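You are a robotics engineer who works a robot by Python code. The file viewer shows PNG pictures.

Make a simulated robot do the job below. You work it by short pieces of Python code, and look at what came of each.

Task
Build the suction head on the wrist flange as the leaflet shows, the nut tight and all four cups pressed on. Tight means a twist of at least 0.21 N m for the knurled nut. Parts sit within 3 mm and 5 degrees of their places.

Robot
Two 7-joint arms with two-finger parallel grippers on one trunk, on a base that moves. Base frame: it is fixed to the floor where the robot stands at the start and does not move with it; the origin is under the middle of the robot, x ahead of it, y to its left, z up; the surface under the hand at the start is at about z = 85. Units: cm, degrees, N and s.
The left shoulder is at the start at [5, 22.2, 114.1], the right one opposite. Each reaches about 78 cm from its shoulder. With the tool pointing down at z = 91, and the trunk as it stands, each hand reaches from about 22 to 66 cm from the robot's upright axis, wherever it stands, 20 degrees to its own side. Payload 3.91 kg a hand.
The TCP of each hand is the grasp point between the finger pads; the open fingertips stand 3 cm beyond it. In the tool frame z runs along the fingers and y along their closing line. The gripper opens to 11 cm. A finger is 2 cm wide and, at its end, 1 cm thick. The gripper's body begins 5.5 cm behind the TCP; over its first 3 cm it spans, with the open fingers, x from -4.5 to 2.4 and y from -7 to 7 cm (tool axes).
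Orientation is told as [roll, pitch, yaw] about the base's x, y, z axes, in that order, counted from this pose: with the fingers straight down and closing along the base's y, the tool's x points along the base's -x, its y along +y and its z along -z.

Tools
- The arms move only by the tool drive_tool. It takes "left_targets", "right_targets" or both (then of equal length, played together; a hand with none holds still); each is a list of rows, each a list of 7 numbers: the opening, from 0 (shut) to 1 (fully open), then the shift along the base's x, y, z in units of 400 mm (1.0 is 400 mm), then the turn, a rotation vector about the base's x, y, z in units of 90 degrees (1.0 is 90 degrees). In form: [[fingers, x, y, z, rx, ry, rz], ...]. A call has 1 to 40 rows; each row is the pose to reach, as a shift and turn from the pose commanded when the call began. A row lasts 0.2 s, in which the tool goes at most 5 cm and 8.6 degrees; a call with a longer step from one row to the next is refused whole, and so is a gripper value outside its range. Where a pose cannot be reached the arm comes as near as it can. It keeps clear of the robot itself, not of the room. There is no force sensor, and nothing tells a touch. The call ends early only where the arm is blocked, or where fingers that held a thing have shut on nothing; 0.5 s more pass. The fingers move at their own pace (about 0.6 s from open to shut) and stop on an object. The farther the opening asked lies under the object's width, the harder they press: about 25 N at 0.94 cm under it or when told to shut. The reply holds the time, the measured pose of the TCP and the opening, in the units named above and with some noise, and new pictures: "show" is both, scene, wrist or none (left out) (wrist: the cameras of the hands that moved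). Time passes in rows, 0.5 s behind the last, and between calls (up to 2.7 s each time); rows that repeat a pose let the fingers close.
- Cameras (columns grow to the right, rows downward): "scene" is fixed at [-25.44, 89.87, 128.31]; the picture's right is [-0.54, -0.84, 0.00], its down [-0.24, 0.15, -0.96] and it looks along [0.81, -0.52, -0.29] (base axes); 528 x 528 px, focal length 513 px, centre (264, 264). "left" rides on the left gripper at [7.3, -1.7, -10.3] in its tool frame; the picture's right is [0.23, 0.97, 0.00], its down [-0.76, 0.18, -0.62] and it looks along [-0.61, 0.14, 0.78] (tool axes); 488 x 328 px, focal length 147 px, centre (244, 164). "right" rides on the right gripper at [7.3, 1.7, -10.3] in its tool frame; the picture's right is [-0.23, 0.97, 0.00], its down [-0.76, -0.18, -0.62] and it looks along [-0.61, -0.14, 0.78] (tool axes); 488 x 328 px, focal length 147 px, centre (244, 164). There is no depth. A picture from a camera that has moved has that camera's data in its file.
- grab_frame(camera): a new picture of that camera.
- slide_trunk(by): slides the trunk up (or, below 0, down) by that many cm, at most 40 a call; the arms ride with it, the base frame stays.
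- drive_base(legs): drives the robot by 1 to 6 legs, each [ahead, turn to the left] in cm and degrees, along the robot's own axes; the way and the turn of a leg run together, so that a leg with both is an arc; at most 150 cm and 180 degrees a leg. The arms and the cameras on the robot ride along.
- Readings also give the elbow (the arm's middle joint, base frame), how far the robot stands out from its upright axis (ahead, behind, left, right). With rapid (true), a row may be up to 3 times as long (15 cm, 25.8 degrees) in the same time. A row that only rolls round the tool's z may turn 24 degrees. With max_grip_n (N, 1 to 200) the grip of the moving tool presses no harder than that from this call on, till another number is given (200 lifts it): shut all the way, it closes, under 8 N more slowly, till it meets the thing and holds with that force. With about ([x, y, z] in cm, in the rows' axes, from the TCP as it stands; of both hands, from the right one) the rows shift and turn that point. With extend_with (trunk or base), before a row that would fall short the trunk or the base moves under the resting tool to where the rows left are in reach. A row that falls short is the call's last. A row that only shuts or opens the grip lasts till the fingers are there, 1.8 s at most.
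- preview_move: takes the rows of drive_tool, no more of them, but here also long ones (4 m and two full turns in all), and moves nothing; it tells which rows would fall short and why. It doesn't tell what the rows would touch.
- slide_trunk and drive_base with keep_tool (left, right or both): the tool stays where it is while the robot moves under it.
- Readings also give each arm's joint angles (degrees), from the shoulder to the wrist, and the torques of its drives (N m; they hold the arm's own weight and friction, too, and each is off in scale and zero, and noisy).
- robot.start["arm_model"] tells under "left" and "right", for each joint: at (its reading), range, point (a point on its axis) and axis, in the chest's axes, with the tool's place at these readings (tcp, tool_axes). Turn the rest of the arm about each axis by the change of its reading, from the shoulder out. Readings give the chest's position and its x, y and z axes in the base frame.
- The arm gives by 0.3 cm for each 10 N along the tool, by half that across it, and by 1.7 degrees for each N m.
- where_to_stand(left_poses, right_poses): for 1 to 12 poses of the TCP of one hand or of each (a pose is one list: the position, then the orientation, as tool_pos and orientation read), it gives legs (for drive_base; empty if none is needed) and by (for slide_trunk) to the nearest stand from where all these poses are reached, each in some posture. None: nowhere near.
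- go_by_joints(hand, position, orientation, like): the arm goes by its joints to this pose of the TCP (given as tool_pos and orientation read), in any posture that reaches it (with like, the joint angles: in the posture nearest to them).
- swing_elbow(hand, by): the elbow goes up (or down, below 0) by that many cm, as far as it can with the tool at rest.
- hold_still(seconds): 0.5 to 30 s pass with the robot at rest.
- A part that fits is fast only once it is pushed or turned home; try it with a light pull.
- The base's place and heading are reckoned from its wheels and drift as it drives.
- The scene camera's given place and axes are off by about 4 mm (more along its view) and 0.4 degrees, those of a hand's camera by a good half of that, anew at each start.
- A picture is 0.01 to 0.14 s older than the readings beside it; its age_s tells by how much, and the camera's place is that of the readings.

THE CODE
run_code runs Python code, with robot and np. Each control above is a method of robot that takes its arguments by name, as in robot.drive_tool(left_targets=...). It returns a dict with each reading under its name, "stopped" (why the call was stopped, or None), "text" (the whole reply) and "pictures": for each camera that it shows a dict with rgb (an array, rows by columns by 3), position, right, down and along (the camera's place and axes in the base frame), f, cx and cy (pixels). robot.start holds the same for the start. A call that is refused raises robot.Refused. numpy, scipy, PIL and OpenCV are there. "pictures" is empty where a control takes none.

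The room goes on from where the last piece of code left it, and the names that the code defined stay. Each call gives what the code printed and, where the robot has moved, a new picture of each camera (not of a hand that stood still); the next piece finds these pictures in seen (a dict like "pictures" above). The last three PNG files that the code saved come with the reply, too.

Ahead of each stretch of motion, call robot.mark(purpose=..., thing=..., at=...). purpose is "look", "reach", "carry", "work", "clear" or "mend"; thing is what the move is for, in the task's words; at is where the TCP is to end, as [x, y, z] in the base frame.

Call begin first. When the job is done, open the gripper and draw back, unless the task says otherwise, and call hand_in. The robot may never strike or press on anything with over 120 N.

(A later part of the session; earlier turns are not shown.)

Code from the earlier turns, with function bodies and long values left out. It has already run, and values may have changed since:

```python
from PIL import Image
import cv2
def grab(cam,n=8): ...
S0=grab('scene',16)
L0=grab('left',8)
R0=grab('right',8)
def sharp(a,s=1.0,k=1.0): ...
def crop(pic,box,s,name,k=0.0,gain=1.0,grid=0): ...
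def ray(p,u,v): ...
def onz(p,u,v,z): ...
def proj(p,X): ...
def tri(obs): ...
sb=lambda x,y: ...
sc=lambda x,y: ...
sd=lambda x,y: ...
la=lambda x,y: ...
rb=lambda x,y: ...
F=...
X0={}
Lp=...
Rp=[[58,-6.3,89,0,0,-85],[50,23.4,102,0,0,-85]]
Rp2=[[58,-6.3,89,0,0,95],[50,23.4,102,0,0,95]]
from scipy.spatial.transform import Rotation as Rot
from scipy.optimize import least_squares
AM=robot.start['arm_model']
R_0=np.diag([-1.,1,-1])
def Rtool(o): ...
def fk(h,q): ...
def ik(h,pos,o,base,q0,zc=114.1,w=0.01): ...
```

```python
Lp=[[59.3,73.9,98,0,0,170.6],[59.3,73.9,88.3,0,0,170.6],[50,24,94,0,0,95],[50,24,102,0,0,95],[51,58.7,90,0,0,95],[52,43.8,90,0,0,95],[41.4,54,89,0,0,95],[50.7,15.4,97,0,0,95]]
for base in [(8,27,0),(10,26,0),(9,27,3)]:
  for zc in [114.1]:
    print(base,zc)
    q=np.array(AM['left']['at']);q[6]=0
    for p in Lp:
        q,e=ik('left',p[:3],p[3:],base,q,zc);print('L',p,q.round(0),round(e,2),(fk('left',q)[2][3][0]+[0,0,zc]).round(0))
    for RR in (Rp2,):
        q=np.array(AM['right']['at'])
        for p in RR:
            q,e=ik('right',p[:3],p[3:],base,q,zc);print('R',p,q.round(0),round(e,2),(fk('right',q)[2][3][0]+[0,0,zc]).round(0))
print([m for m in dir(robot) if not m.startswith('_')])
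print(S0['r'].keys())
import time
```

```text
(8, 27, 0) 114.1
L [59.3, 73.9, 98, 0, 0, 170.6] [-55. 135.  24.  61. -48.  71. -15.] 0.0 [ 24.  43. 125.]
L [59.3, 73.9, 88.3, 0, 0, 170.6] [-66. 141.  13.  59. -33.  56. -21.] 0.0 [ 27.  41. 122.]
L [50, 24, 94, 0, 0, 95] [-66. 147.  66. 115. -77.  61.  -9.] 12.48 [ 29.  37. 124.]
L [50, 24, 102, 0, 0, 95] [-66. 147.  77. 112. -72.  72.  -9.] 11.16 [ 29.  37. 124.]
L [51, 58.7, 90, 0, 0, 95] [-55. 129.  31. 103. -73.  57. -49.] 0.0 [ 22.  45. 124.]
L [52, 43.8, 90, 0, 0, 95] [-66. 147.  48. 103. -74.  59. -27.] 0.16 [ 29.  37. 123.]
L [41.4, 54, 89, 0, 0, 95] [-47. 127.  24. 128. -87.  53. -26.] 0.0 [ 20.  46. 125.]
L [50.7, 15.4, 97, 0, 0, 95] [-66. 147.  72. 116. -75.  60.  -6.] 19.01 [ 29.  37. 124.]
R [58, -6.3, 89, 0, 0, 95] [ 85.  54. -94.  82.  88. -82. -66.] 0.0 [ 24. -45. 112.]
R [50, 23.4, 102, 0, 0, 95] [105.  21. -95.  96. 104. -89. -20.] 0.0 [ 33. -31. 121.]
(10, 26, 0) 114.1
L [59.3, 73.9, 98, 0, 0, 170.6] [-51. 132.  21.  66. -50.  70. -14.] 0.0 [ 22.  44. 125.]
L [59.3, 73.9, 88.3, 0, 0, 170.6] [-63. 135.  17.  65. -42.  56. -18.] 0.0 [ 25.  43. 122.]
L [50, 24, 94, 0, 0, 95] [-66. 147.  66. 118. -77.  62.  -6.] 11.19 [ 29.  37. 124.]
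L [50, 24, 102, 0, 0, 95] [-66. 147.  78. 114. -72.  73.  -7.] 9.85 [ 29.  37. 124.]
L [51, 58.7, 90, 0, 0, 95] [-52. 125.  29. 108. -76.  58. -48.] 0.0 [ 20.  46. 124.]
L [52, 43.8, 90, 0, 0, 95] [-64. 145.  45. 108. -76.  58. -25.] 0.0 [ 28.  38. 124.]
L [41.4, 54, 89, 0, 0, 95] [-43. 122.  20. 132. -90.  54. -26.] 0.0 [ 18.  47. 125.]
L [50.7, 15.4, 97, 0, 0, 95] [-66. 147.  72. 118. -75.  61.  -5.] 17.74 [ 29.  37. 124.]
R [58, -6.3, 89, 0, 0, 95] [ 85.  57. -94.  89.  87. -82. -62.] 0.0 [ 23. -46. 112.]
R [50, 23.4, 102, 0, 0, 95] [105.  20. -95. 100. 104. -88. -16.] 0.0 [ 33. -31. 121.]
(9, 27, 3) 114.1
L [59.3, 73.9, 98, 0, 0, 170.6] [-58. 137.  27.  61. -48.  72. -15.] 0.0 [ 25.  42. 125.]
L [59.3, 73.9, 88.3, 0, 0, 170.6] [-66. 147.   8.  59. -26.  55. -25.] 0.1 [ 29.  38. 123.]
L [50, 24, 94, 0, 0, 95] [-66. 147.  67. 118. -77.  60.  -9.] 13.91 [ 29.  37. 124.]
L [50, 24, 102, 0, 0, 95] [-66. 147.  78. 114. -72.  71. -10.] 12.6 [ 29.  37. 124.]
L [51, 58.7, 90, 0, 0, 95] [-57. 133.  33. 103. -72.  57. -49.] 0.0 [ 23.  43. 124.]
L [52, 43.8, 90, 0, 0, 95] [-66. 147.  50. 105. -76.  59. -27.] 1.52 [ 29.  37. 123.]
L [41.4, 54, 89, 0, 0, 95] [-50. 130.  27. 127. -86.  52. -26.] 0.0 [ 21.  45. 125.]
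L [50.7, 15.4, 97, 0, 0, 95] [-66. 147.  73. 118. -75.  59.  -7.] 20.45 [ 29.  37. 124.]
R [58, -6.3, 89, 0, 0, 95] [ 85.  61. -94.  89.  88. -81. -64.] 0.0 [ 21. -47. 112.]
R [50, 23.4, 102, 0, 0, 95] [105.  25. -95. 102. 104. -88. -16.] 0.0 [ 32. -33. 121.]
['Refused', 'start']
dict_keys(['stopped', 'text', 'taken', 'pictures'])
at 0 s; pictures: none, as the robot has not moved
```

```python
for base in [(8,26,0),(8,28,-5),(6,28,-5)]:
  for q00 in ([90,50,-90,80,-90,80,0],[90,50,-90,80,90,-80,0]):
    print(base,q00)
    q=np.array(q00,float)
    LL=Lp if q00[5]>0 else [p[:5]+[p[5]-180] for p in Lp]
    for p in LL:
        q,e=ik('left',p[:3],p[3:],base,q,zc);print('L',p,q.round(0),round(e,2),(fk('left',q)[2][3][0]+[0,0,zc]).round(0))
  q=np.array(AM['right']['at'])
  for p in Rp2:
        q,e=ik('right',p[:3],p[3:],base,q,zc);print('R',p,q.round(0),round(e,2),(fk('right',q)[2][3][0]+[0,0,zc]).round(0))
```

```text
(8, 26, 0) [90, 50, -90, 80, -90, 80, 0]
L [59.3, 73.9, 98, 0, 0, 170.6] [ 97.  58. -97.  59. -86.  92.  -9.] 0.0 [ 22.  46. 116.]
L [59.3, 73.9, 88.3, 0, 0, 170.6] [ 86.  57. -97.  57. -86.  79.  -9.] 0.0 [ 23.  46. 112.]
L [50, 24, 94, 0, 0, 95] [ 94.  11. -97.  90. -86.  83.  -6.] 0.0 [ 35.  26. 116.]
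L [50, 24, 102, 0, 0, 95] [106.  10. -96.  88. -74.  87.  -8.] 0.0 [ 34.  26. 122.]
L [51, 58.7, 90, 0, 0, 95] [  94.   65. -105.  103.  -91.   79.  -47.] 0.0 [ 19.  48. 115.]
L [52, 43.8, 90, 0, 0, 95] [  92.   43. -102.  103.  -91.   79.  -25.] 0.0 [ 28.  41. 114.]
L [41.4, 54, 89, 0, 0, 95] [  89.   73. -103.  127.  -98.   80.  -30.] 0.0 [ 16.  50. 114.]
L [50.7, 15.4, 97, 0, 0, 95] [ 96.  -6. -95.  71. -82.  87.  -8.] 0.0 [ 34.  17. 117.]
(8, 26, 0) [90, 50, -90, 80, 90, -80, 0]
L [59.3, 73.9, 98, 0, 0, -9.400000000000006] [ 97.  58. -96.  59.  93. -92.  -9.] 0.0 [ 22.  46. 116.]
L [59.3, 73.9, 88.3, 0, 0, -9.400000000000006] [ 85.  57. -97.  57.  94. -80.  -9.] 0.0 [ 23.  46. 112.]
L [50, 24, 94, 0, 0, -85] [ 94.  11. -97.  90.  94. -84.  -6.] 0.0 [ 35.  26. 116.]
L [50, 24, 102, 0, 0, -85] [105.  10. -96.  88. 105. -88.  -8.] 0.0 [ 34.  26. 122.]
L [51, 58.7, 90, 0, 0, -85] [  94.   65. -104.  103.   89.  -79.  -47.] 0.0 [ 19.  48. 115.]
L [52, 43.8, 90, 0, 0, -85] [  92.   43. -102.  103.   89.  -79.  -25.] 0.0 [ 28.  41. 114.]
L [41.4, 54, 89, 0, 0, -85] [  89.   73. -102.  127.   82.  -80.  -30.] 0.0 [ 16.  50. 113.]
L [50.7, 15.4, 97, 0, 0, -85] [ 96.  -6. -94.  71.  97. -87.  -8.] 0.0 [ 34.  17. 117.]
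R [58, -6.3, 89, 0, 0, 95] [ 85.  53. -94.  83.  88. -82. -65.] 0.0 [ 24. -45. 112.]
R [50, 23.4, 102, 0, 0, 95] [105.  19. -95.  95. 104. -89. -20.] 0.0 [ 33. -30. 121.]
(8, 28, -5) [90, 50, -90, 80, -90, 80, 0]
L [59.3, 73.9, 98, 0, 0, 170.6] [ 98.  67. -96.  69. -88.  92.  -3.] 0.0 [ 18.  49. 116.]
L [59.3, 73.9, 88.3, 0, 0, 170.6] [ 86.  66. -98.  67. -87.  79.  -4.] 0.0 [ 19.  49. 113.]
L [50, 24, 94, 0, 0, 95] [ 94.  14. -97.  92. -86.  84.  -2.] 0.0 [ 34.  27. 116.]
L [50, 24, 102, 0, 0, 95] [106.  13. -97.  91. -75.  87.  -4.] 0.0 [ 33.  27. 122.]
L [51, 58.7, 90, 0, 0, 95] [  94.   71. -105.  108.  -92.   79.  -43.] 0.0 [ 16.  50. 114.]
L [52, 43.8, 90, 0, 0, 95] [  92.   48. -102.  107.  -92.   80.  -20.] 0.0 [ 26.  43. 114.]
L [41.4, 54, 89, 0, 0, 95] [  88.   78. -102.  132. -100.   80.  -25.] 0.0 [ 13.  51. 113.]
L [50.7, 15.4, 97, 0, 0, 95] [ 96.  -3. -95.  72. -83.  87.  -5.] 0.0 [ 34.  19. 117.]
(8, 28, -5) [90, 50, -90, 80, 90, -80, 0]
L [59.3, 73.9, 98, 0, 0, -9.400000000000006] [ 98.  67. -96.  69.  92. -92.  -3.] 0.0 [ 18.  49. 116.]
L [59.3, 73.9, 88.3, 0, 0, -9.400000000000006] [ 86.  66. -97.  67.  93. -79.  -4.] 0.0 [ 19.  49. 113.]
L [50, 24, 94, 0, 0, -85] [ 94.  14. -97.  92.  94. -84.  -2.] 0.0 [ 34.  27. 116.]
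L [50, 24, 102, 0, 0, -85] [105.  13. -96.  91. 105. -88.  -4.] 0.0 [ 33.  27. 122.]
L [51, 58.7, 90, 0, 0, -85] [  94.   71. -104.  108.   88.  -79.  -43.] 0.0 [ 16.  50. 114.]
L [52, 43.8, 90, 0, 0, -85] [  91.   48. -101.  107.   88.  -80.  -20.] 0.0 [ 26.  43. 114.]
L [41.4, 54, 89, 0, 0, -85] [  88.   78. -102.  132.   80.  -80.  -25.] 0.0 [ 13.  51. 113.]
L [50.7, 15.4, 97, 0, 0, -85] [ 96.  -3. -94.  72.  97. -87.  -5.] 0.0 [ 34.  19. 117.]
R [58, -6.3, 89, 0, 0, 95] [ 85.  46. -93.  75.  88. -82. -70.] 0.0 [ 27. -42. 112.]
R [50, 23.4, 102, 0, 0, 95] [105.  16. -95.  92. 104. -88. -24.] 0.0 [ 33. -28. 121.]
(6, 28, -5) [90, 50, -90, 80, -90, 80, 0]
L [59.3, 73.9, 98, 0, 0, 170.6] [ 98.  63. -97.  61. -87.  92.  -6.] 0.0 [ 20.  48. 116.]
L [59.3, 73.9, 88.3, 0, 0, 170.6] [ 86.  62. -97.  60. -86.  79.  -6.] 0.0 [ 21.  47. 113.]
L [50, 24, 94, 0, 0, 95] [ 94.  13. -97.  87. -86.  84.  -6.] 0.0 [ 34.  27. 116.]
L [50, 24, 102, 0, 0, 95] [105.  12. -97.  86. -75.  88.  -8.] 0.0 [ 33.  27. 122.]
L [51, 58.7, 90, 0, 0, 95] [  94.   68. -105.  103.  -91.   79.  -45.] 0.0 [ 18.  49. 115.]
L [52, 43.8, 90, 0, 0, 95] [  92.   46. -102.  102.  -91.   79.  -24.] 0.0 [ 27.  42. 114.]
L [41.4, 54, 89, 0, 0, 95] [  89.   75. -102.  128.  -99.   80.  -27.] 0.0 [ 15.  50. 113.]
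L [50.7, 15.4, 97, 0, 0, 95] [ 96.  -4. -95.  67. -82.  87.  -9.] 0.0 [ 34.  18. 117.]
(6, 28, -5) [90, 50, -90, 80, 90, -80, 0]
L [59.3, 73.9, 98, 0, 0, -9.400000000000006] [ 98.  63. -96.  61.  93. -92.  -6.] 0.0 [ 20.  48. 116.]
L [59.3, 73.9, 88.3, 0, 0, -9.400000000000006] [ 85.  62. -97.  60.  94. -79.  -6.] 0.0 [ 21.  47. 113.]
L [50, 24, 94, 0, 0, -85] [ 94.  13. -97.  87.  94. -84.  -6.] 0.0 [ 34.  27. 116.]
L [50, 24, 102, 0, 0, -85] [105.  12. -97.  86. 105. -88.  -8.] 0.0 [ 34.  27. 122.]
L [51, 58.7, 90, 0, 0, -85] [  94.   68. -104.  103.   89.  -79.  -45.] 0.0 [ 18.  49. 114.]
L [52, 43.8, 90, 0, 0, -85] [  91.   46. -102.  102.   89.  -80.  -24.] 0.0 [ 27.  42. 114.]
L [41.4, 54, 89, 0, 0, -85] [  88.   75. -102.  128.   81.  -80.  -27.] 0.0 [ 15.  50. 113.]
L [50.7, 15.4, 97, 0, 0, -85] [ 96.  -4. -95.  67.  97. -88.  -9.] 0.0 [ 34.  18. 117.]
R [58, -6.3, 89, 0, 0, 95] [ 85.  42. -93.  68.  89. -82. -73.] 0.0 [ 28. -41. 112.]
R [50, 23.4, 102, 0, 0, 95] [104.  14. -95.  87. 104. -89. -28.] 0.0 [ 34. -28. 121.]
at 0 s; pictures: none, as the robot has not moved
```

```python
robot.mark(purpose="reach",thing="blue bar of the suction head",at=[33,58,121.4])
r=robot.drive_base(legs=[[0,74.5],[28,0],[0,-76.5]])
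print(r['text'])
S1=grab('scene',8);L1=grab('left',8);R1=grab('right',8)
print(S1['position'],S1['along'])
crop(L1,(0,0,488,240),3,'a.png',.3,1.1,20)
crop(R1,(0,0,488,240),3,'b.png',.3,1.1,20);
```

```text
time_s: 8.5
left_tool_pos: [31.37, 59.2, 121.36]
left_orientation: [0.0, -0.1, -0.4]
left_finger_gap: 11.01
left_joint angles: [18.6, 123.5, 20.7, 116.8, -40.8, 106.2, -145.0]
left_joint torques: [2.18, 6.54, 3.44, -3.2, 0.06, 0.06, -0.05]
left_elbow: [8.5, 74.07, 130.97]
right_tool_pos: [40.15, 33.42, 121.5]
right_orientation: [0.1, 0.0, -0.6]
right_finger_gap: 11.0
right_joint angles: [116.5, -1.8, -68.4, 77.0, 113.4, -114.1, 89.0]
right_joint torques: [11.17, 2.39, 5.43, -1.71, 0.05, 0.03, -0.03]
right_elbow: [37.45, 7.35, 127.96]
trunk travel left (down, up): [-38.3, 9.9]
robot x, y, heading: [6.57, 27.08, -0.7]
stands out: [38.7, 29.3, 54.1, 29.3]
chest position: [6.63, 27.22, 114.06]
chest axes: [[1.0, -0.0084, 0.0001], [0.0084, 1.0, -0.0001], [-0.0001, 0.0001, 1.0]]
[-25.44  89.87 128.31] [ 0.806 -0.519 -0.286]
at 9 s; pictures: scene, right, left, a.png, b.png
```

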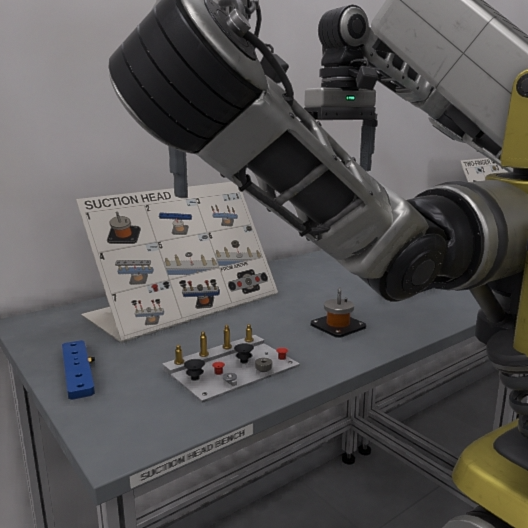

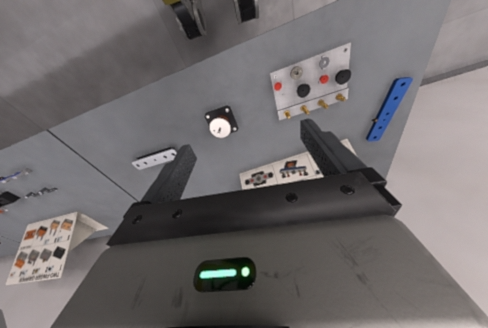

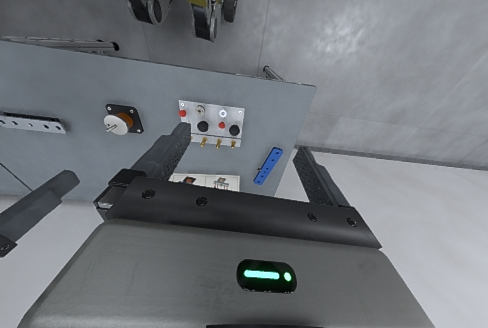

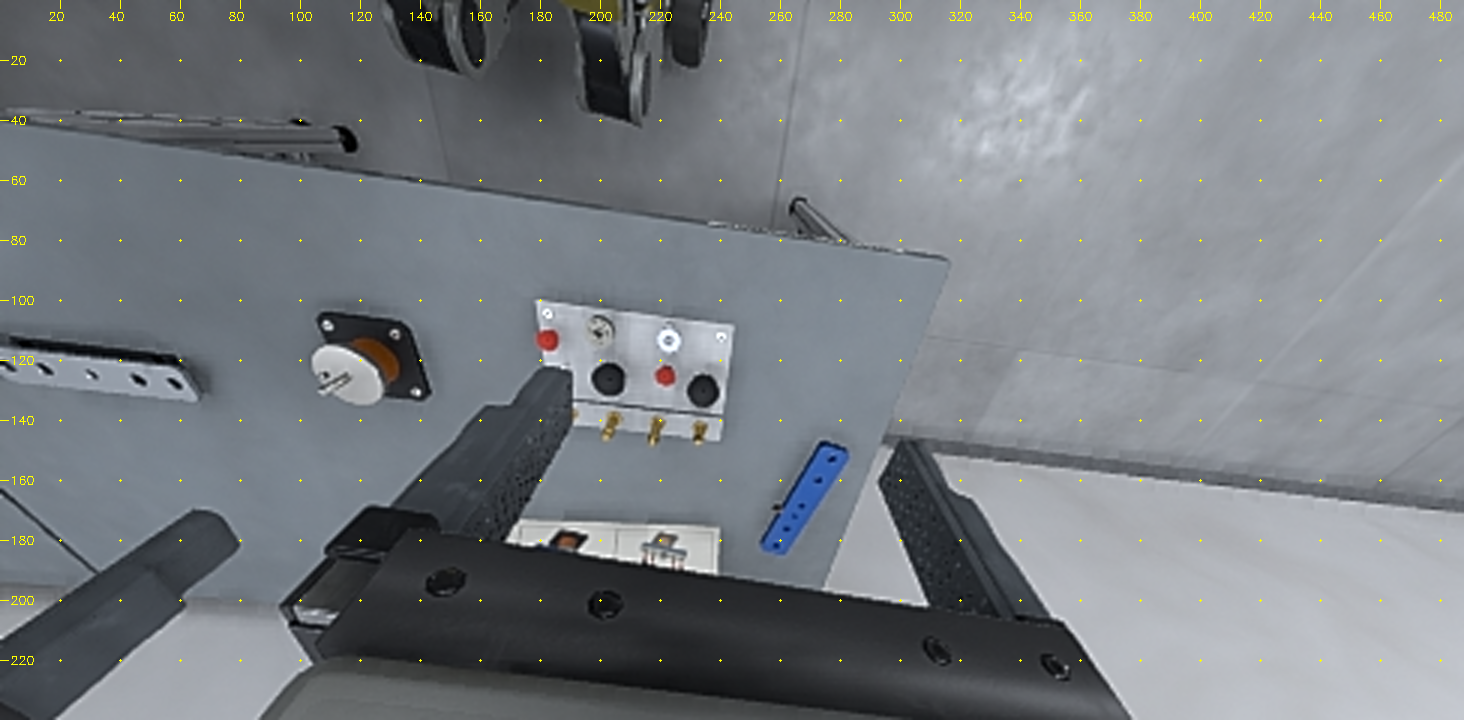

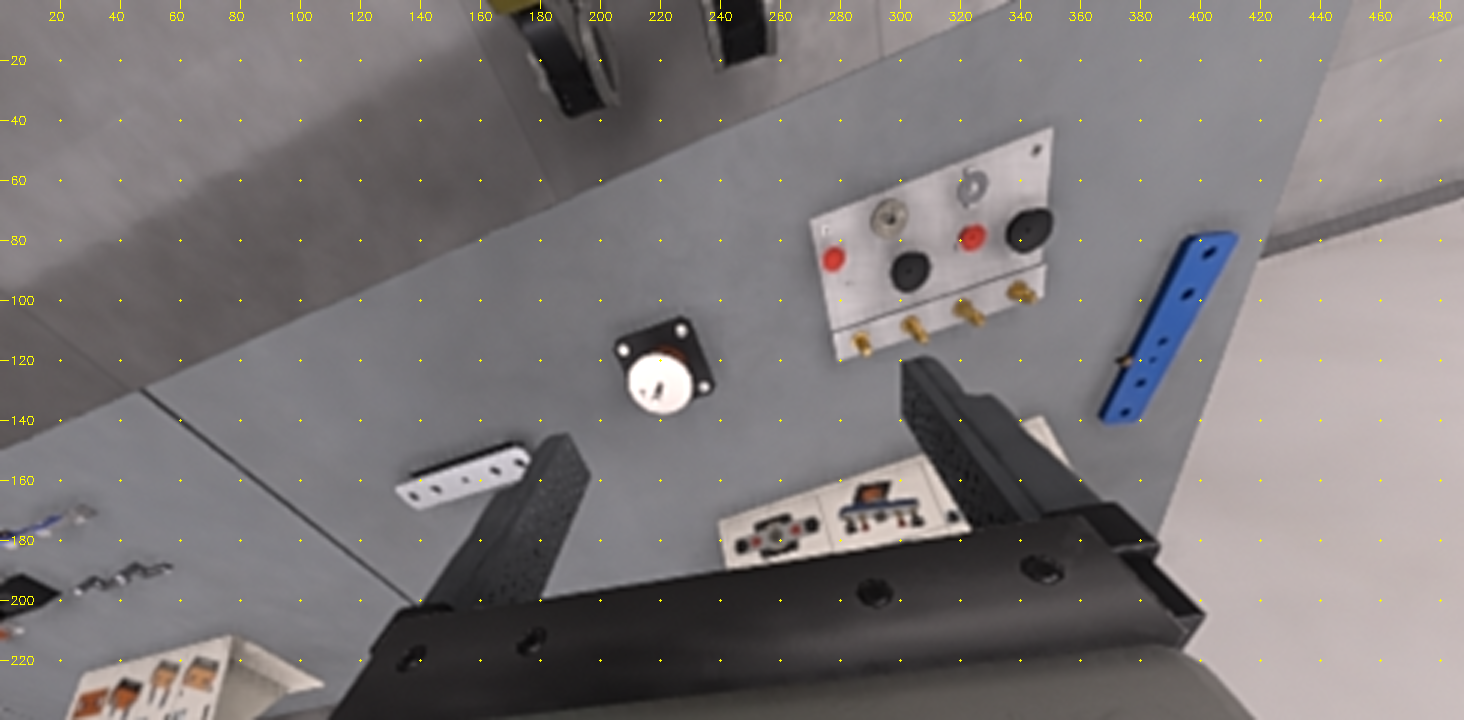

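```python
from scipy.ndimage import map_coordinates
def samp(p,X,order=3):
    uv=proj(p,X);a=p.get('rgbf',p['rgb']).astype(np.float32)
    sh=uv.shape[:-1]; m=(uv.reshape(sh[0],-1,2)-.5).astype(np.float32)
    return cv2.remap(a,m[...,0],m[...,1],cv2.INTER_CUBIC).reshape(*sh,3)
def ortho(p,c,hx,hy,s=50,name=None,gain=1.2,marks=(),g=1,circ=()):
    # picture: right = -y, up = +x
    xs=c[0]+hx-(np.arange(int(2*hx*s))+.5)/s; ys=c[1]+hy-(np.arange(int(2*hy*s))+.5)/s
    X=np.stack(np.broadcast_arrays(xs[:,None],ys[None,:],c[2]),-1)
    a=np.clip(samp(p,X)*gain,0,255).astype(np.uint8).copy()
    px=lambda x,y:(int(round((c[1]+hy-y)*s-.5)),int(round((c[0]+hx-x)*s-.5)))
    gx=np.arange(np.ceil((c[0]-hx)/g)*g,c[0]+hx,g);gy=np.arange(np.ceil((c[1]-hy)/g)*g,c[1]+hy,g)
    for x in gx:
        cv2.putText(a,'%g'%x,(2,px(x,0)[1]+4),0,.4,(255,255,0),1)
        for y in gy: cv2.circle(a,px(x,y),1,(255,255,0),-1)
    for y in gy: cv2.putText(a,'%g'%y,(px(0,y)[0]-8,12),0,.4,(255,255,0),1)
    for m in marks: cv2.drawMarker(a,px(m[0],m[1]),(0,255,0),cv2.MARKER_CROSS,9,1)
    for m in circ: cv2.circle(a,px(m[0],m[1]),int(round(m[2]*s)),(0,255,0),1,cv2.LINE_AA)
    if name: Image.fromarray(a).save(name)
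    return a
def save(L,name,ax=1): Image.fromarray(np.concatenate(L,ax)).save(name)
save([ortho(p,[46,50,85.6],9,12,30) for p in (L1,R1)],'a.png')
save([ortho(p,[59.5,74,86.6],11,5,40) for p in (L1,R1,S1)],'b.png')
save([ortho(p,[50,23.5,90.2],7,6,40) for p in (L1,R1,S1)],'c.png')
```

```text
at 9 s; pictures: a.png, b.png, c.png
```

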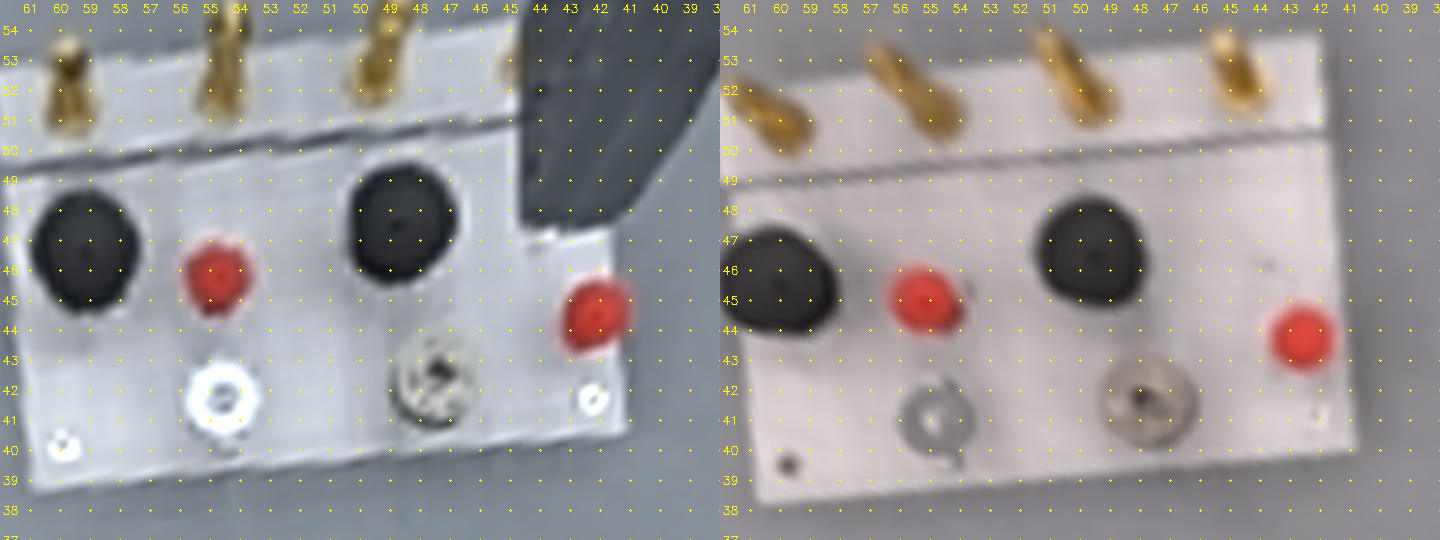

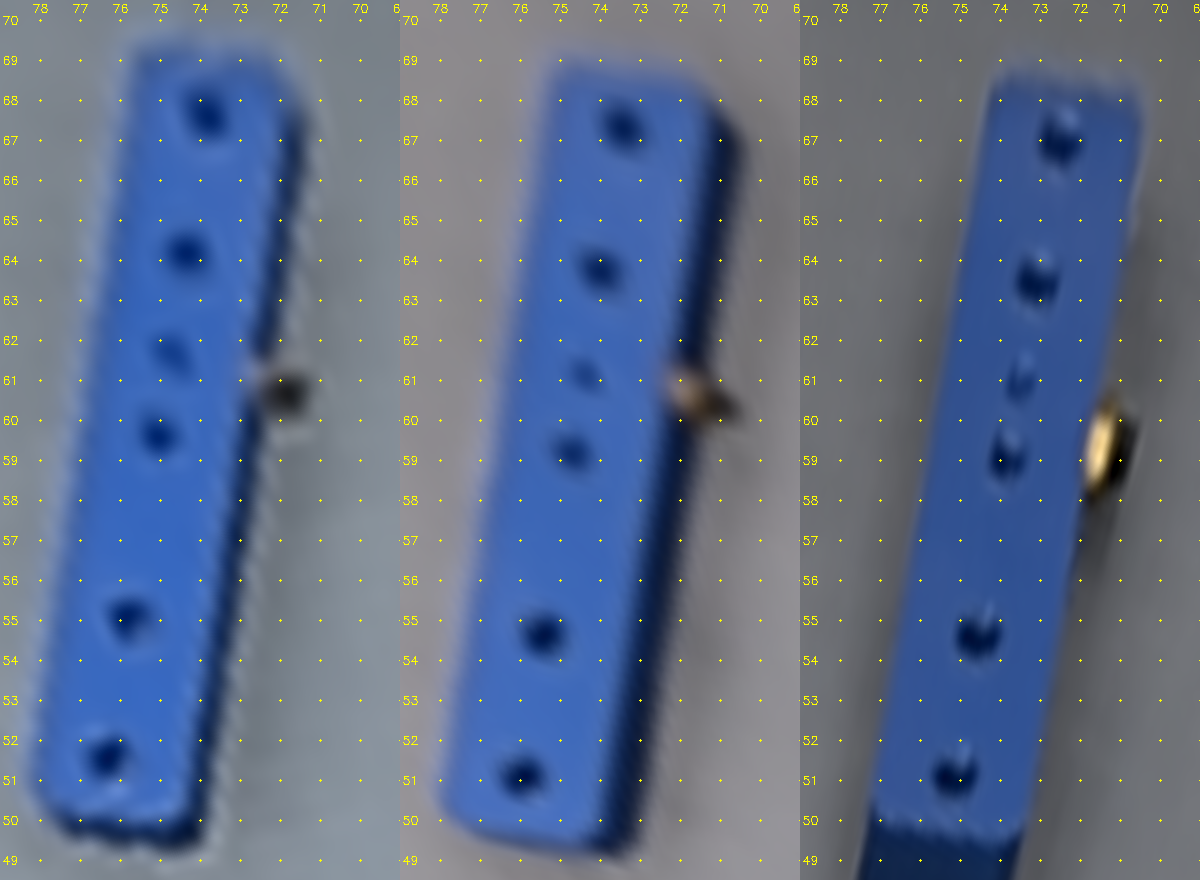

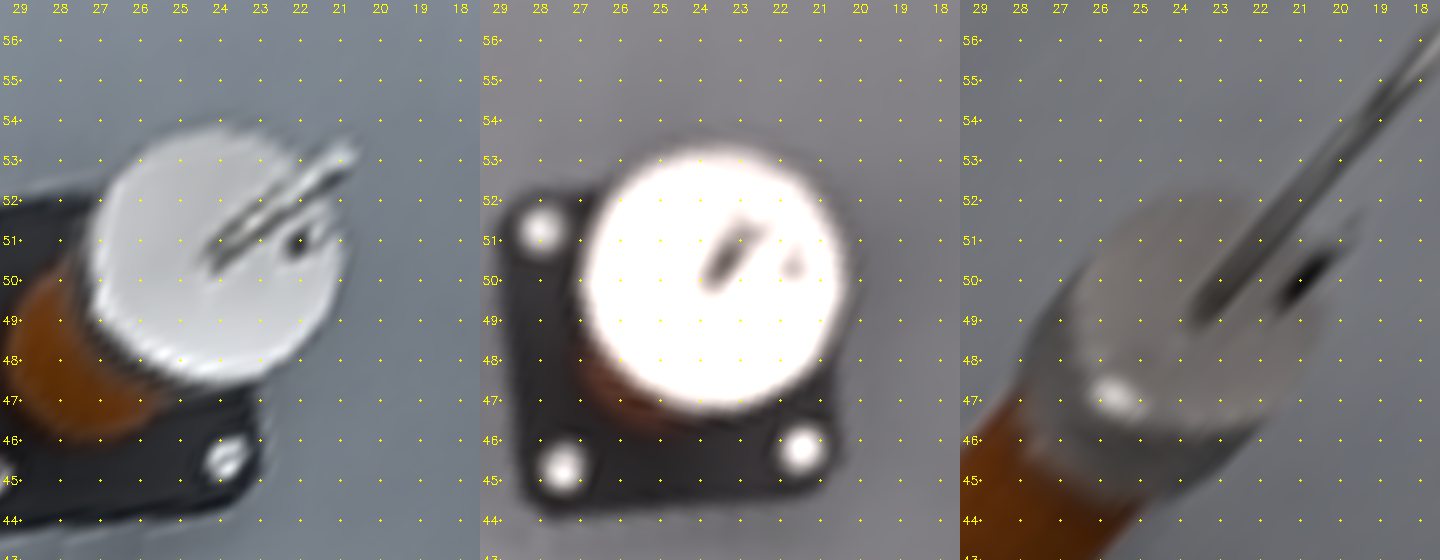

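```python
base=(6.6,27.2,-0.5)
Rb=Rot.from_euler('z',base[2],degrees=True).as_matrix()
qa=np.array(r['left_joint angles'])
qb,e=ik('left',[57.6,75.1,101],[0,0,171],base,np.array([104,58,-99,60,-82,94,-9.]))
print(qb,e)
for t in np.linspace(0,1,11):
    p,R,pts=fk('left',qa+(qb-qa)*t);print(round(t,1),(Rb@p+[6.6,27.2,114.1]).round(1),(Rb@R[:,2]).round(2),(Rb@pts[3][0]+[6.6,27.2,114.1]).round(0))
pr=robot.preview_move(right_targets=[[.6,(58-40.15)/40,(-6-33.42)/40,(104-121.5)/40,0,0,95.6/90]]);print(pr['text'])
pr=robot.preview_move(left_targets=[[.6,(57.6-31.37)/40,(75.1-59.2)/40,(101-121.36)/40,0,0,171.4/90],[.6,(57.6-31.37)/40,(75.1-59.2)/40,(88.3-121.36)/40,0,0,171.4/90],[.6,(57.6-31.37)/40,(75.1-59.2)/40,(101-121.36)/40,0,0,171.4/90],[.6,(50-31.37)/40,(24-59.2)/40,(101-121.36)/40,0,0,95.4/90]]);print(pr['text'])
```

```text
[ 105.354   58.266 -104.356   59.356  -82.497   93.033   -8.214] 0.0001095886232151991
0.0 [ 31.3  59.1 121.3] [ 0.  0. -1.] [  8.  74. 131.]
0.1 [ 33.3  63.4 120.7] [ 0.08 -0.15 -0.99] [  7.  76. 127.]
0.2 [ 35.3  67.4 118.8] [ 0.13 -0.27 -0.95] [  8.  77. 124.]
0.3 [ 37.7  70.5 115.9] [ 0.17 -0.37 -0.91] [  9.  78. 120.]
0.4 [ 40.4  72.5 112.2] [ 0.18 -0.43 -0.88] [ 11.  79. 117.]
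0.5 [ 43.5  73.3 108.4] [ 0.16 -0.47 -0.87] [ 14.  79. 115.]
0.6 [ 46.7  73.3 104.8] [ 0.12 -0.46 -0.88] [ 17.  79. 114.]
0.7 [ 49.8  72.9 101.9] [ 0.08 -0.42 -0.9 ] [ 20.  78. 113.]
0.8 [ 52.6  72.7 100.1] [ 0.04 -0.33 -0.94] [ 23.  77. 114.]
0.9 [55.3 73.3 99.6] [ 0.01 -0.19 -0.98] [ 26.  75. 116.]
1.0 [ 57.6  75.1 101. ] [ 0.  0. -1.] [ 29.  74. 118.]
every row is in reach
left hand would fall short: row 4 (row 4: joint 1, 2 at its end (1 is at the shoulder); short by 16.6 cm and 24.0 degrees; another posture of the arm reaches the last pose; with extend_with the robot looks for a place from which the rows are in reach)
at 9 s; pictures: scene
```

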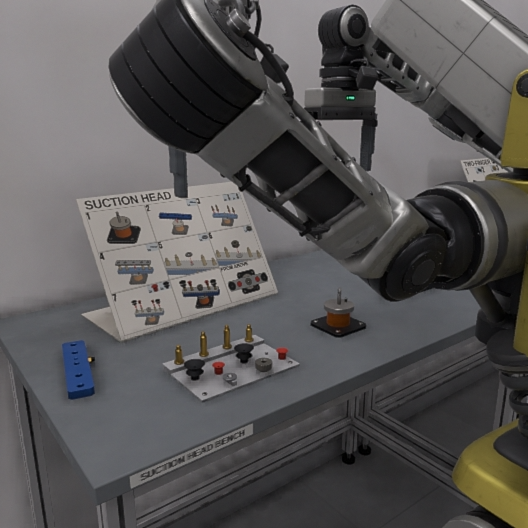

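```python
robot.mark(purpose="reach",thing="blue bar of the suction head",at=[58.8,74.9,88.3])
r=robot.go_by_joints(hand='left',position=[58.4,75.0,101],orientation=[0,0,171],like=[105,58,-103,58,-82,93,-8])
print(r['text'])
L2=grab('left',8)
crop(L2,(0,0,488,240),3,'a.png',.3,1.1,20)
ortho(L2,[59.5,74.5,86.6],11,5,50,'b.png');
```

```text
time_s: 12.5
left_tool_pos: [58.46, 74.98, 101.03]
left_orientation: [0.0, 0.2, 171.1]
left_finger_gap: 11.01
left_joint angles: [103.0, 57.0, -100.7, 57.1, -84.2, 93.6, -8.7]
left_joint torques: [10.65, -1.15, 5.33, 0.19, 0.09, 0.02, -0.07]
left_elbow: [29.57, 73.15, 117.8]
right_tool_pos: [40.14, 33.41, 121.51]
right_orientation: [0.1, 0.0, -0.6]
right_finger_gap: 11.0
right_joint angles: [117.0, -1.6, -69.2, 77.0, 114.1, -113.5, 88.8]
right_joint torques: [10.34, 3.03, 5.11, -2.17, 0.07, 0.04, 0.02]
right_elbow: [37.52, 7.09, 128.41]
trunk travel left (down, up): [-38.3, 9.9]
robot x, y, heading: [6.57, 27.08, -0.7]
stands out: [61.4, 29.3, 55.4, 29.3]
chest position: [6.63, 27.22, 114.06]
chest axes: [[1.0, -0.0086, 0.0], [0.0086, 1.0, -0.0001], [0.0, 0.0001, 1.0]]
at 13 s; pictures: scene, left, a.png, b.png
```

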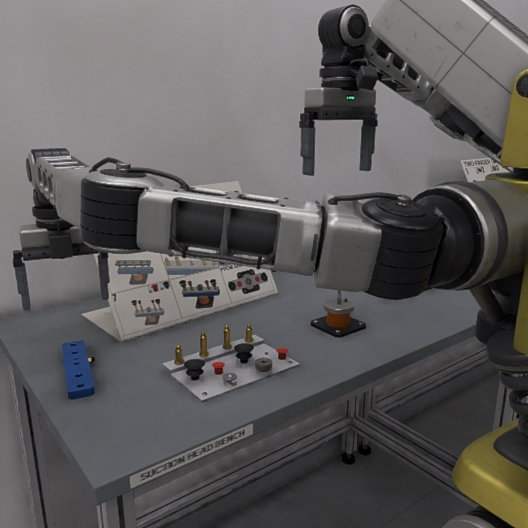

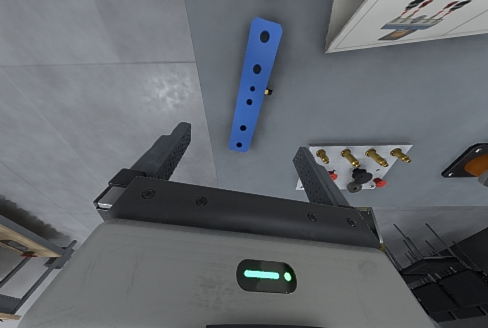

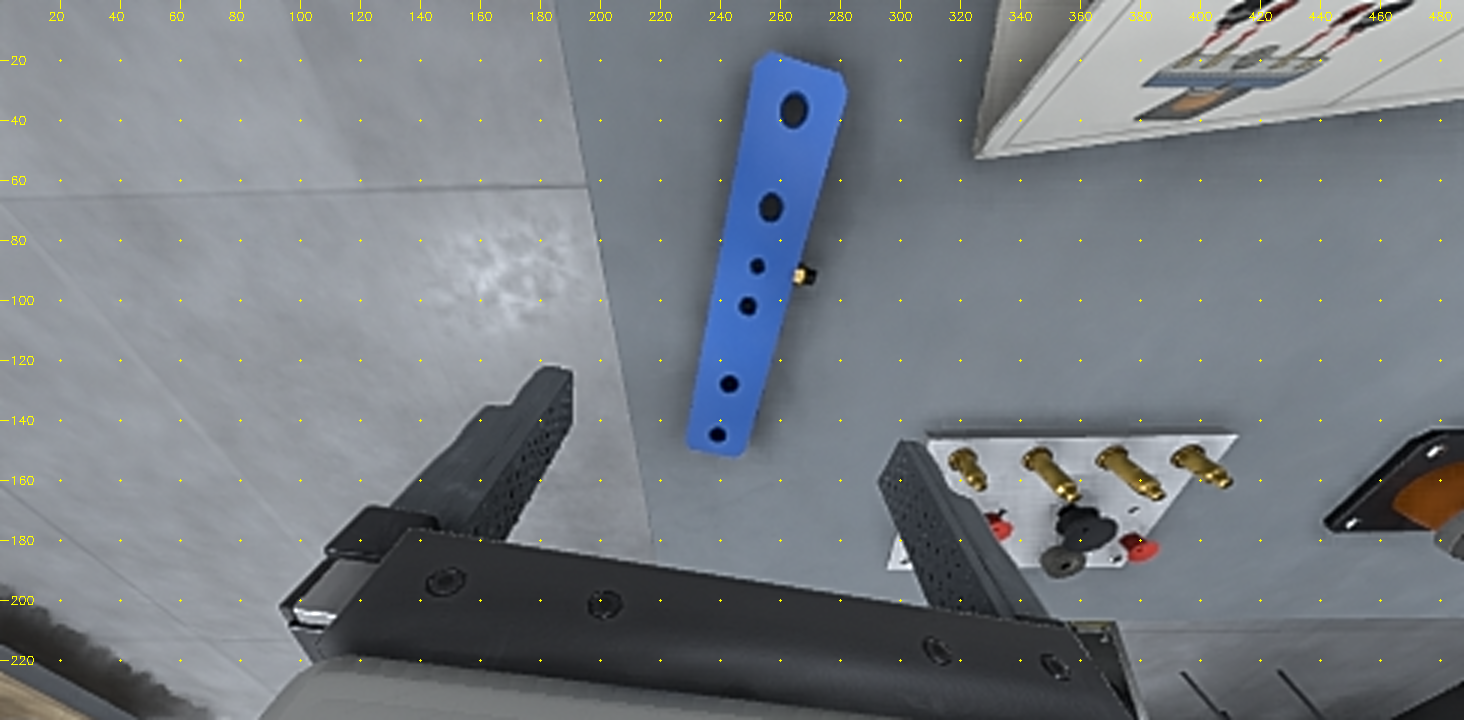

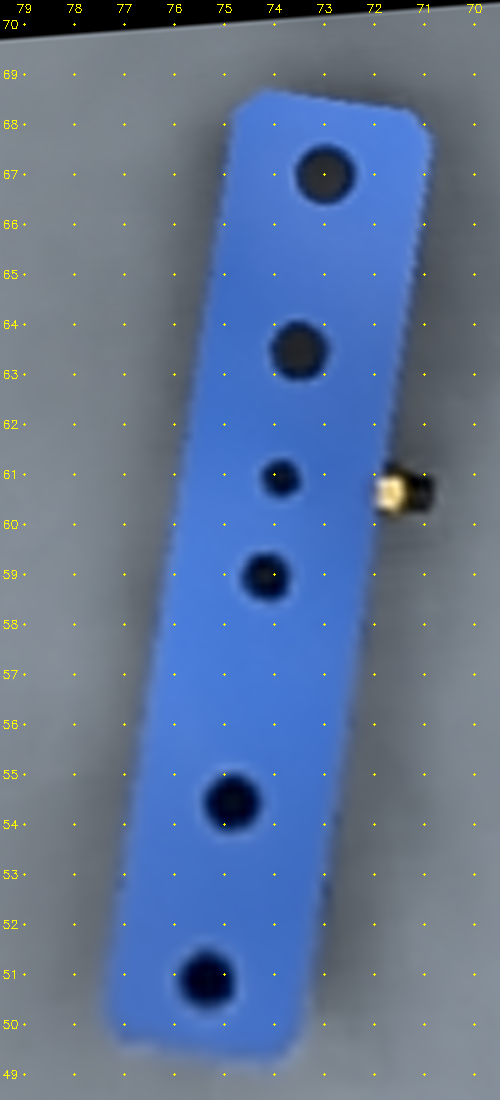

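```python
for i in range(4):
    p=robot.grab_frame(camera='left')['pictures']['left'];print(p['position'],p['right'].tolist(),p['along'].tolist())
save([crop(L2,(130,110,200,190),10,'a.png',.3,1.7,10),crop(L2,(285,135,355,215),10,'a.png',.3,1.7,10)],'a.png')
save([crop(R1,(135,135,205,215),10,'b.png',.5,1.7,10),crop(R1,(290,110,360,190),10,'b.png',.5,1.7,10)],'b.png')
crop(L2,(290,130,488,200),7.5,'c.png',.3,1.2,10);
```

```text
[ 65.67  75.56 111.29] [0.0744, -0.9972, 0.001] [-0.617, -0.0468, -0.7855]
[ 65.67  75.56 111.29] [0.0744, -0.9972, 0.001] [-0.617, -0.0468, -0.7855]
[ 65.67  75.56 111.29] [0.0744, -0.9972, 0.001] [-0.617, -0.0468, -0.7855]
[ 65.67  75.56 111.29] [0.0744, -0.9972, 0.001] [-0.617, -0.0468, -0.7855]
at 13 s; pictures: a.png, b.png, c.png
```

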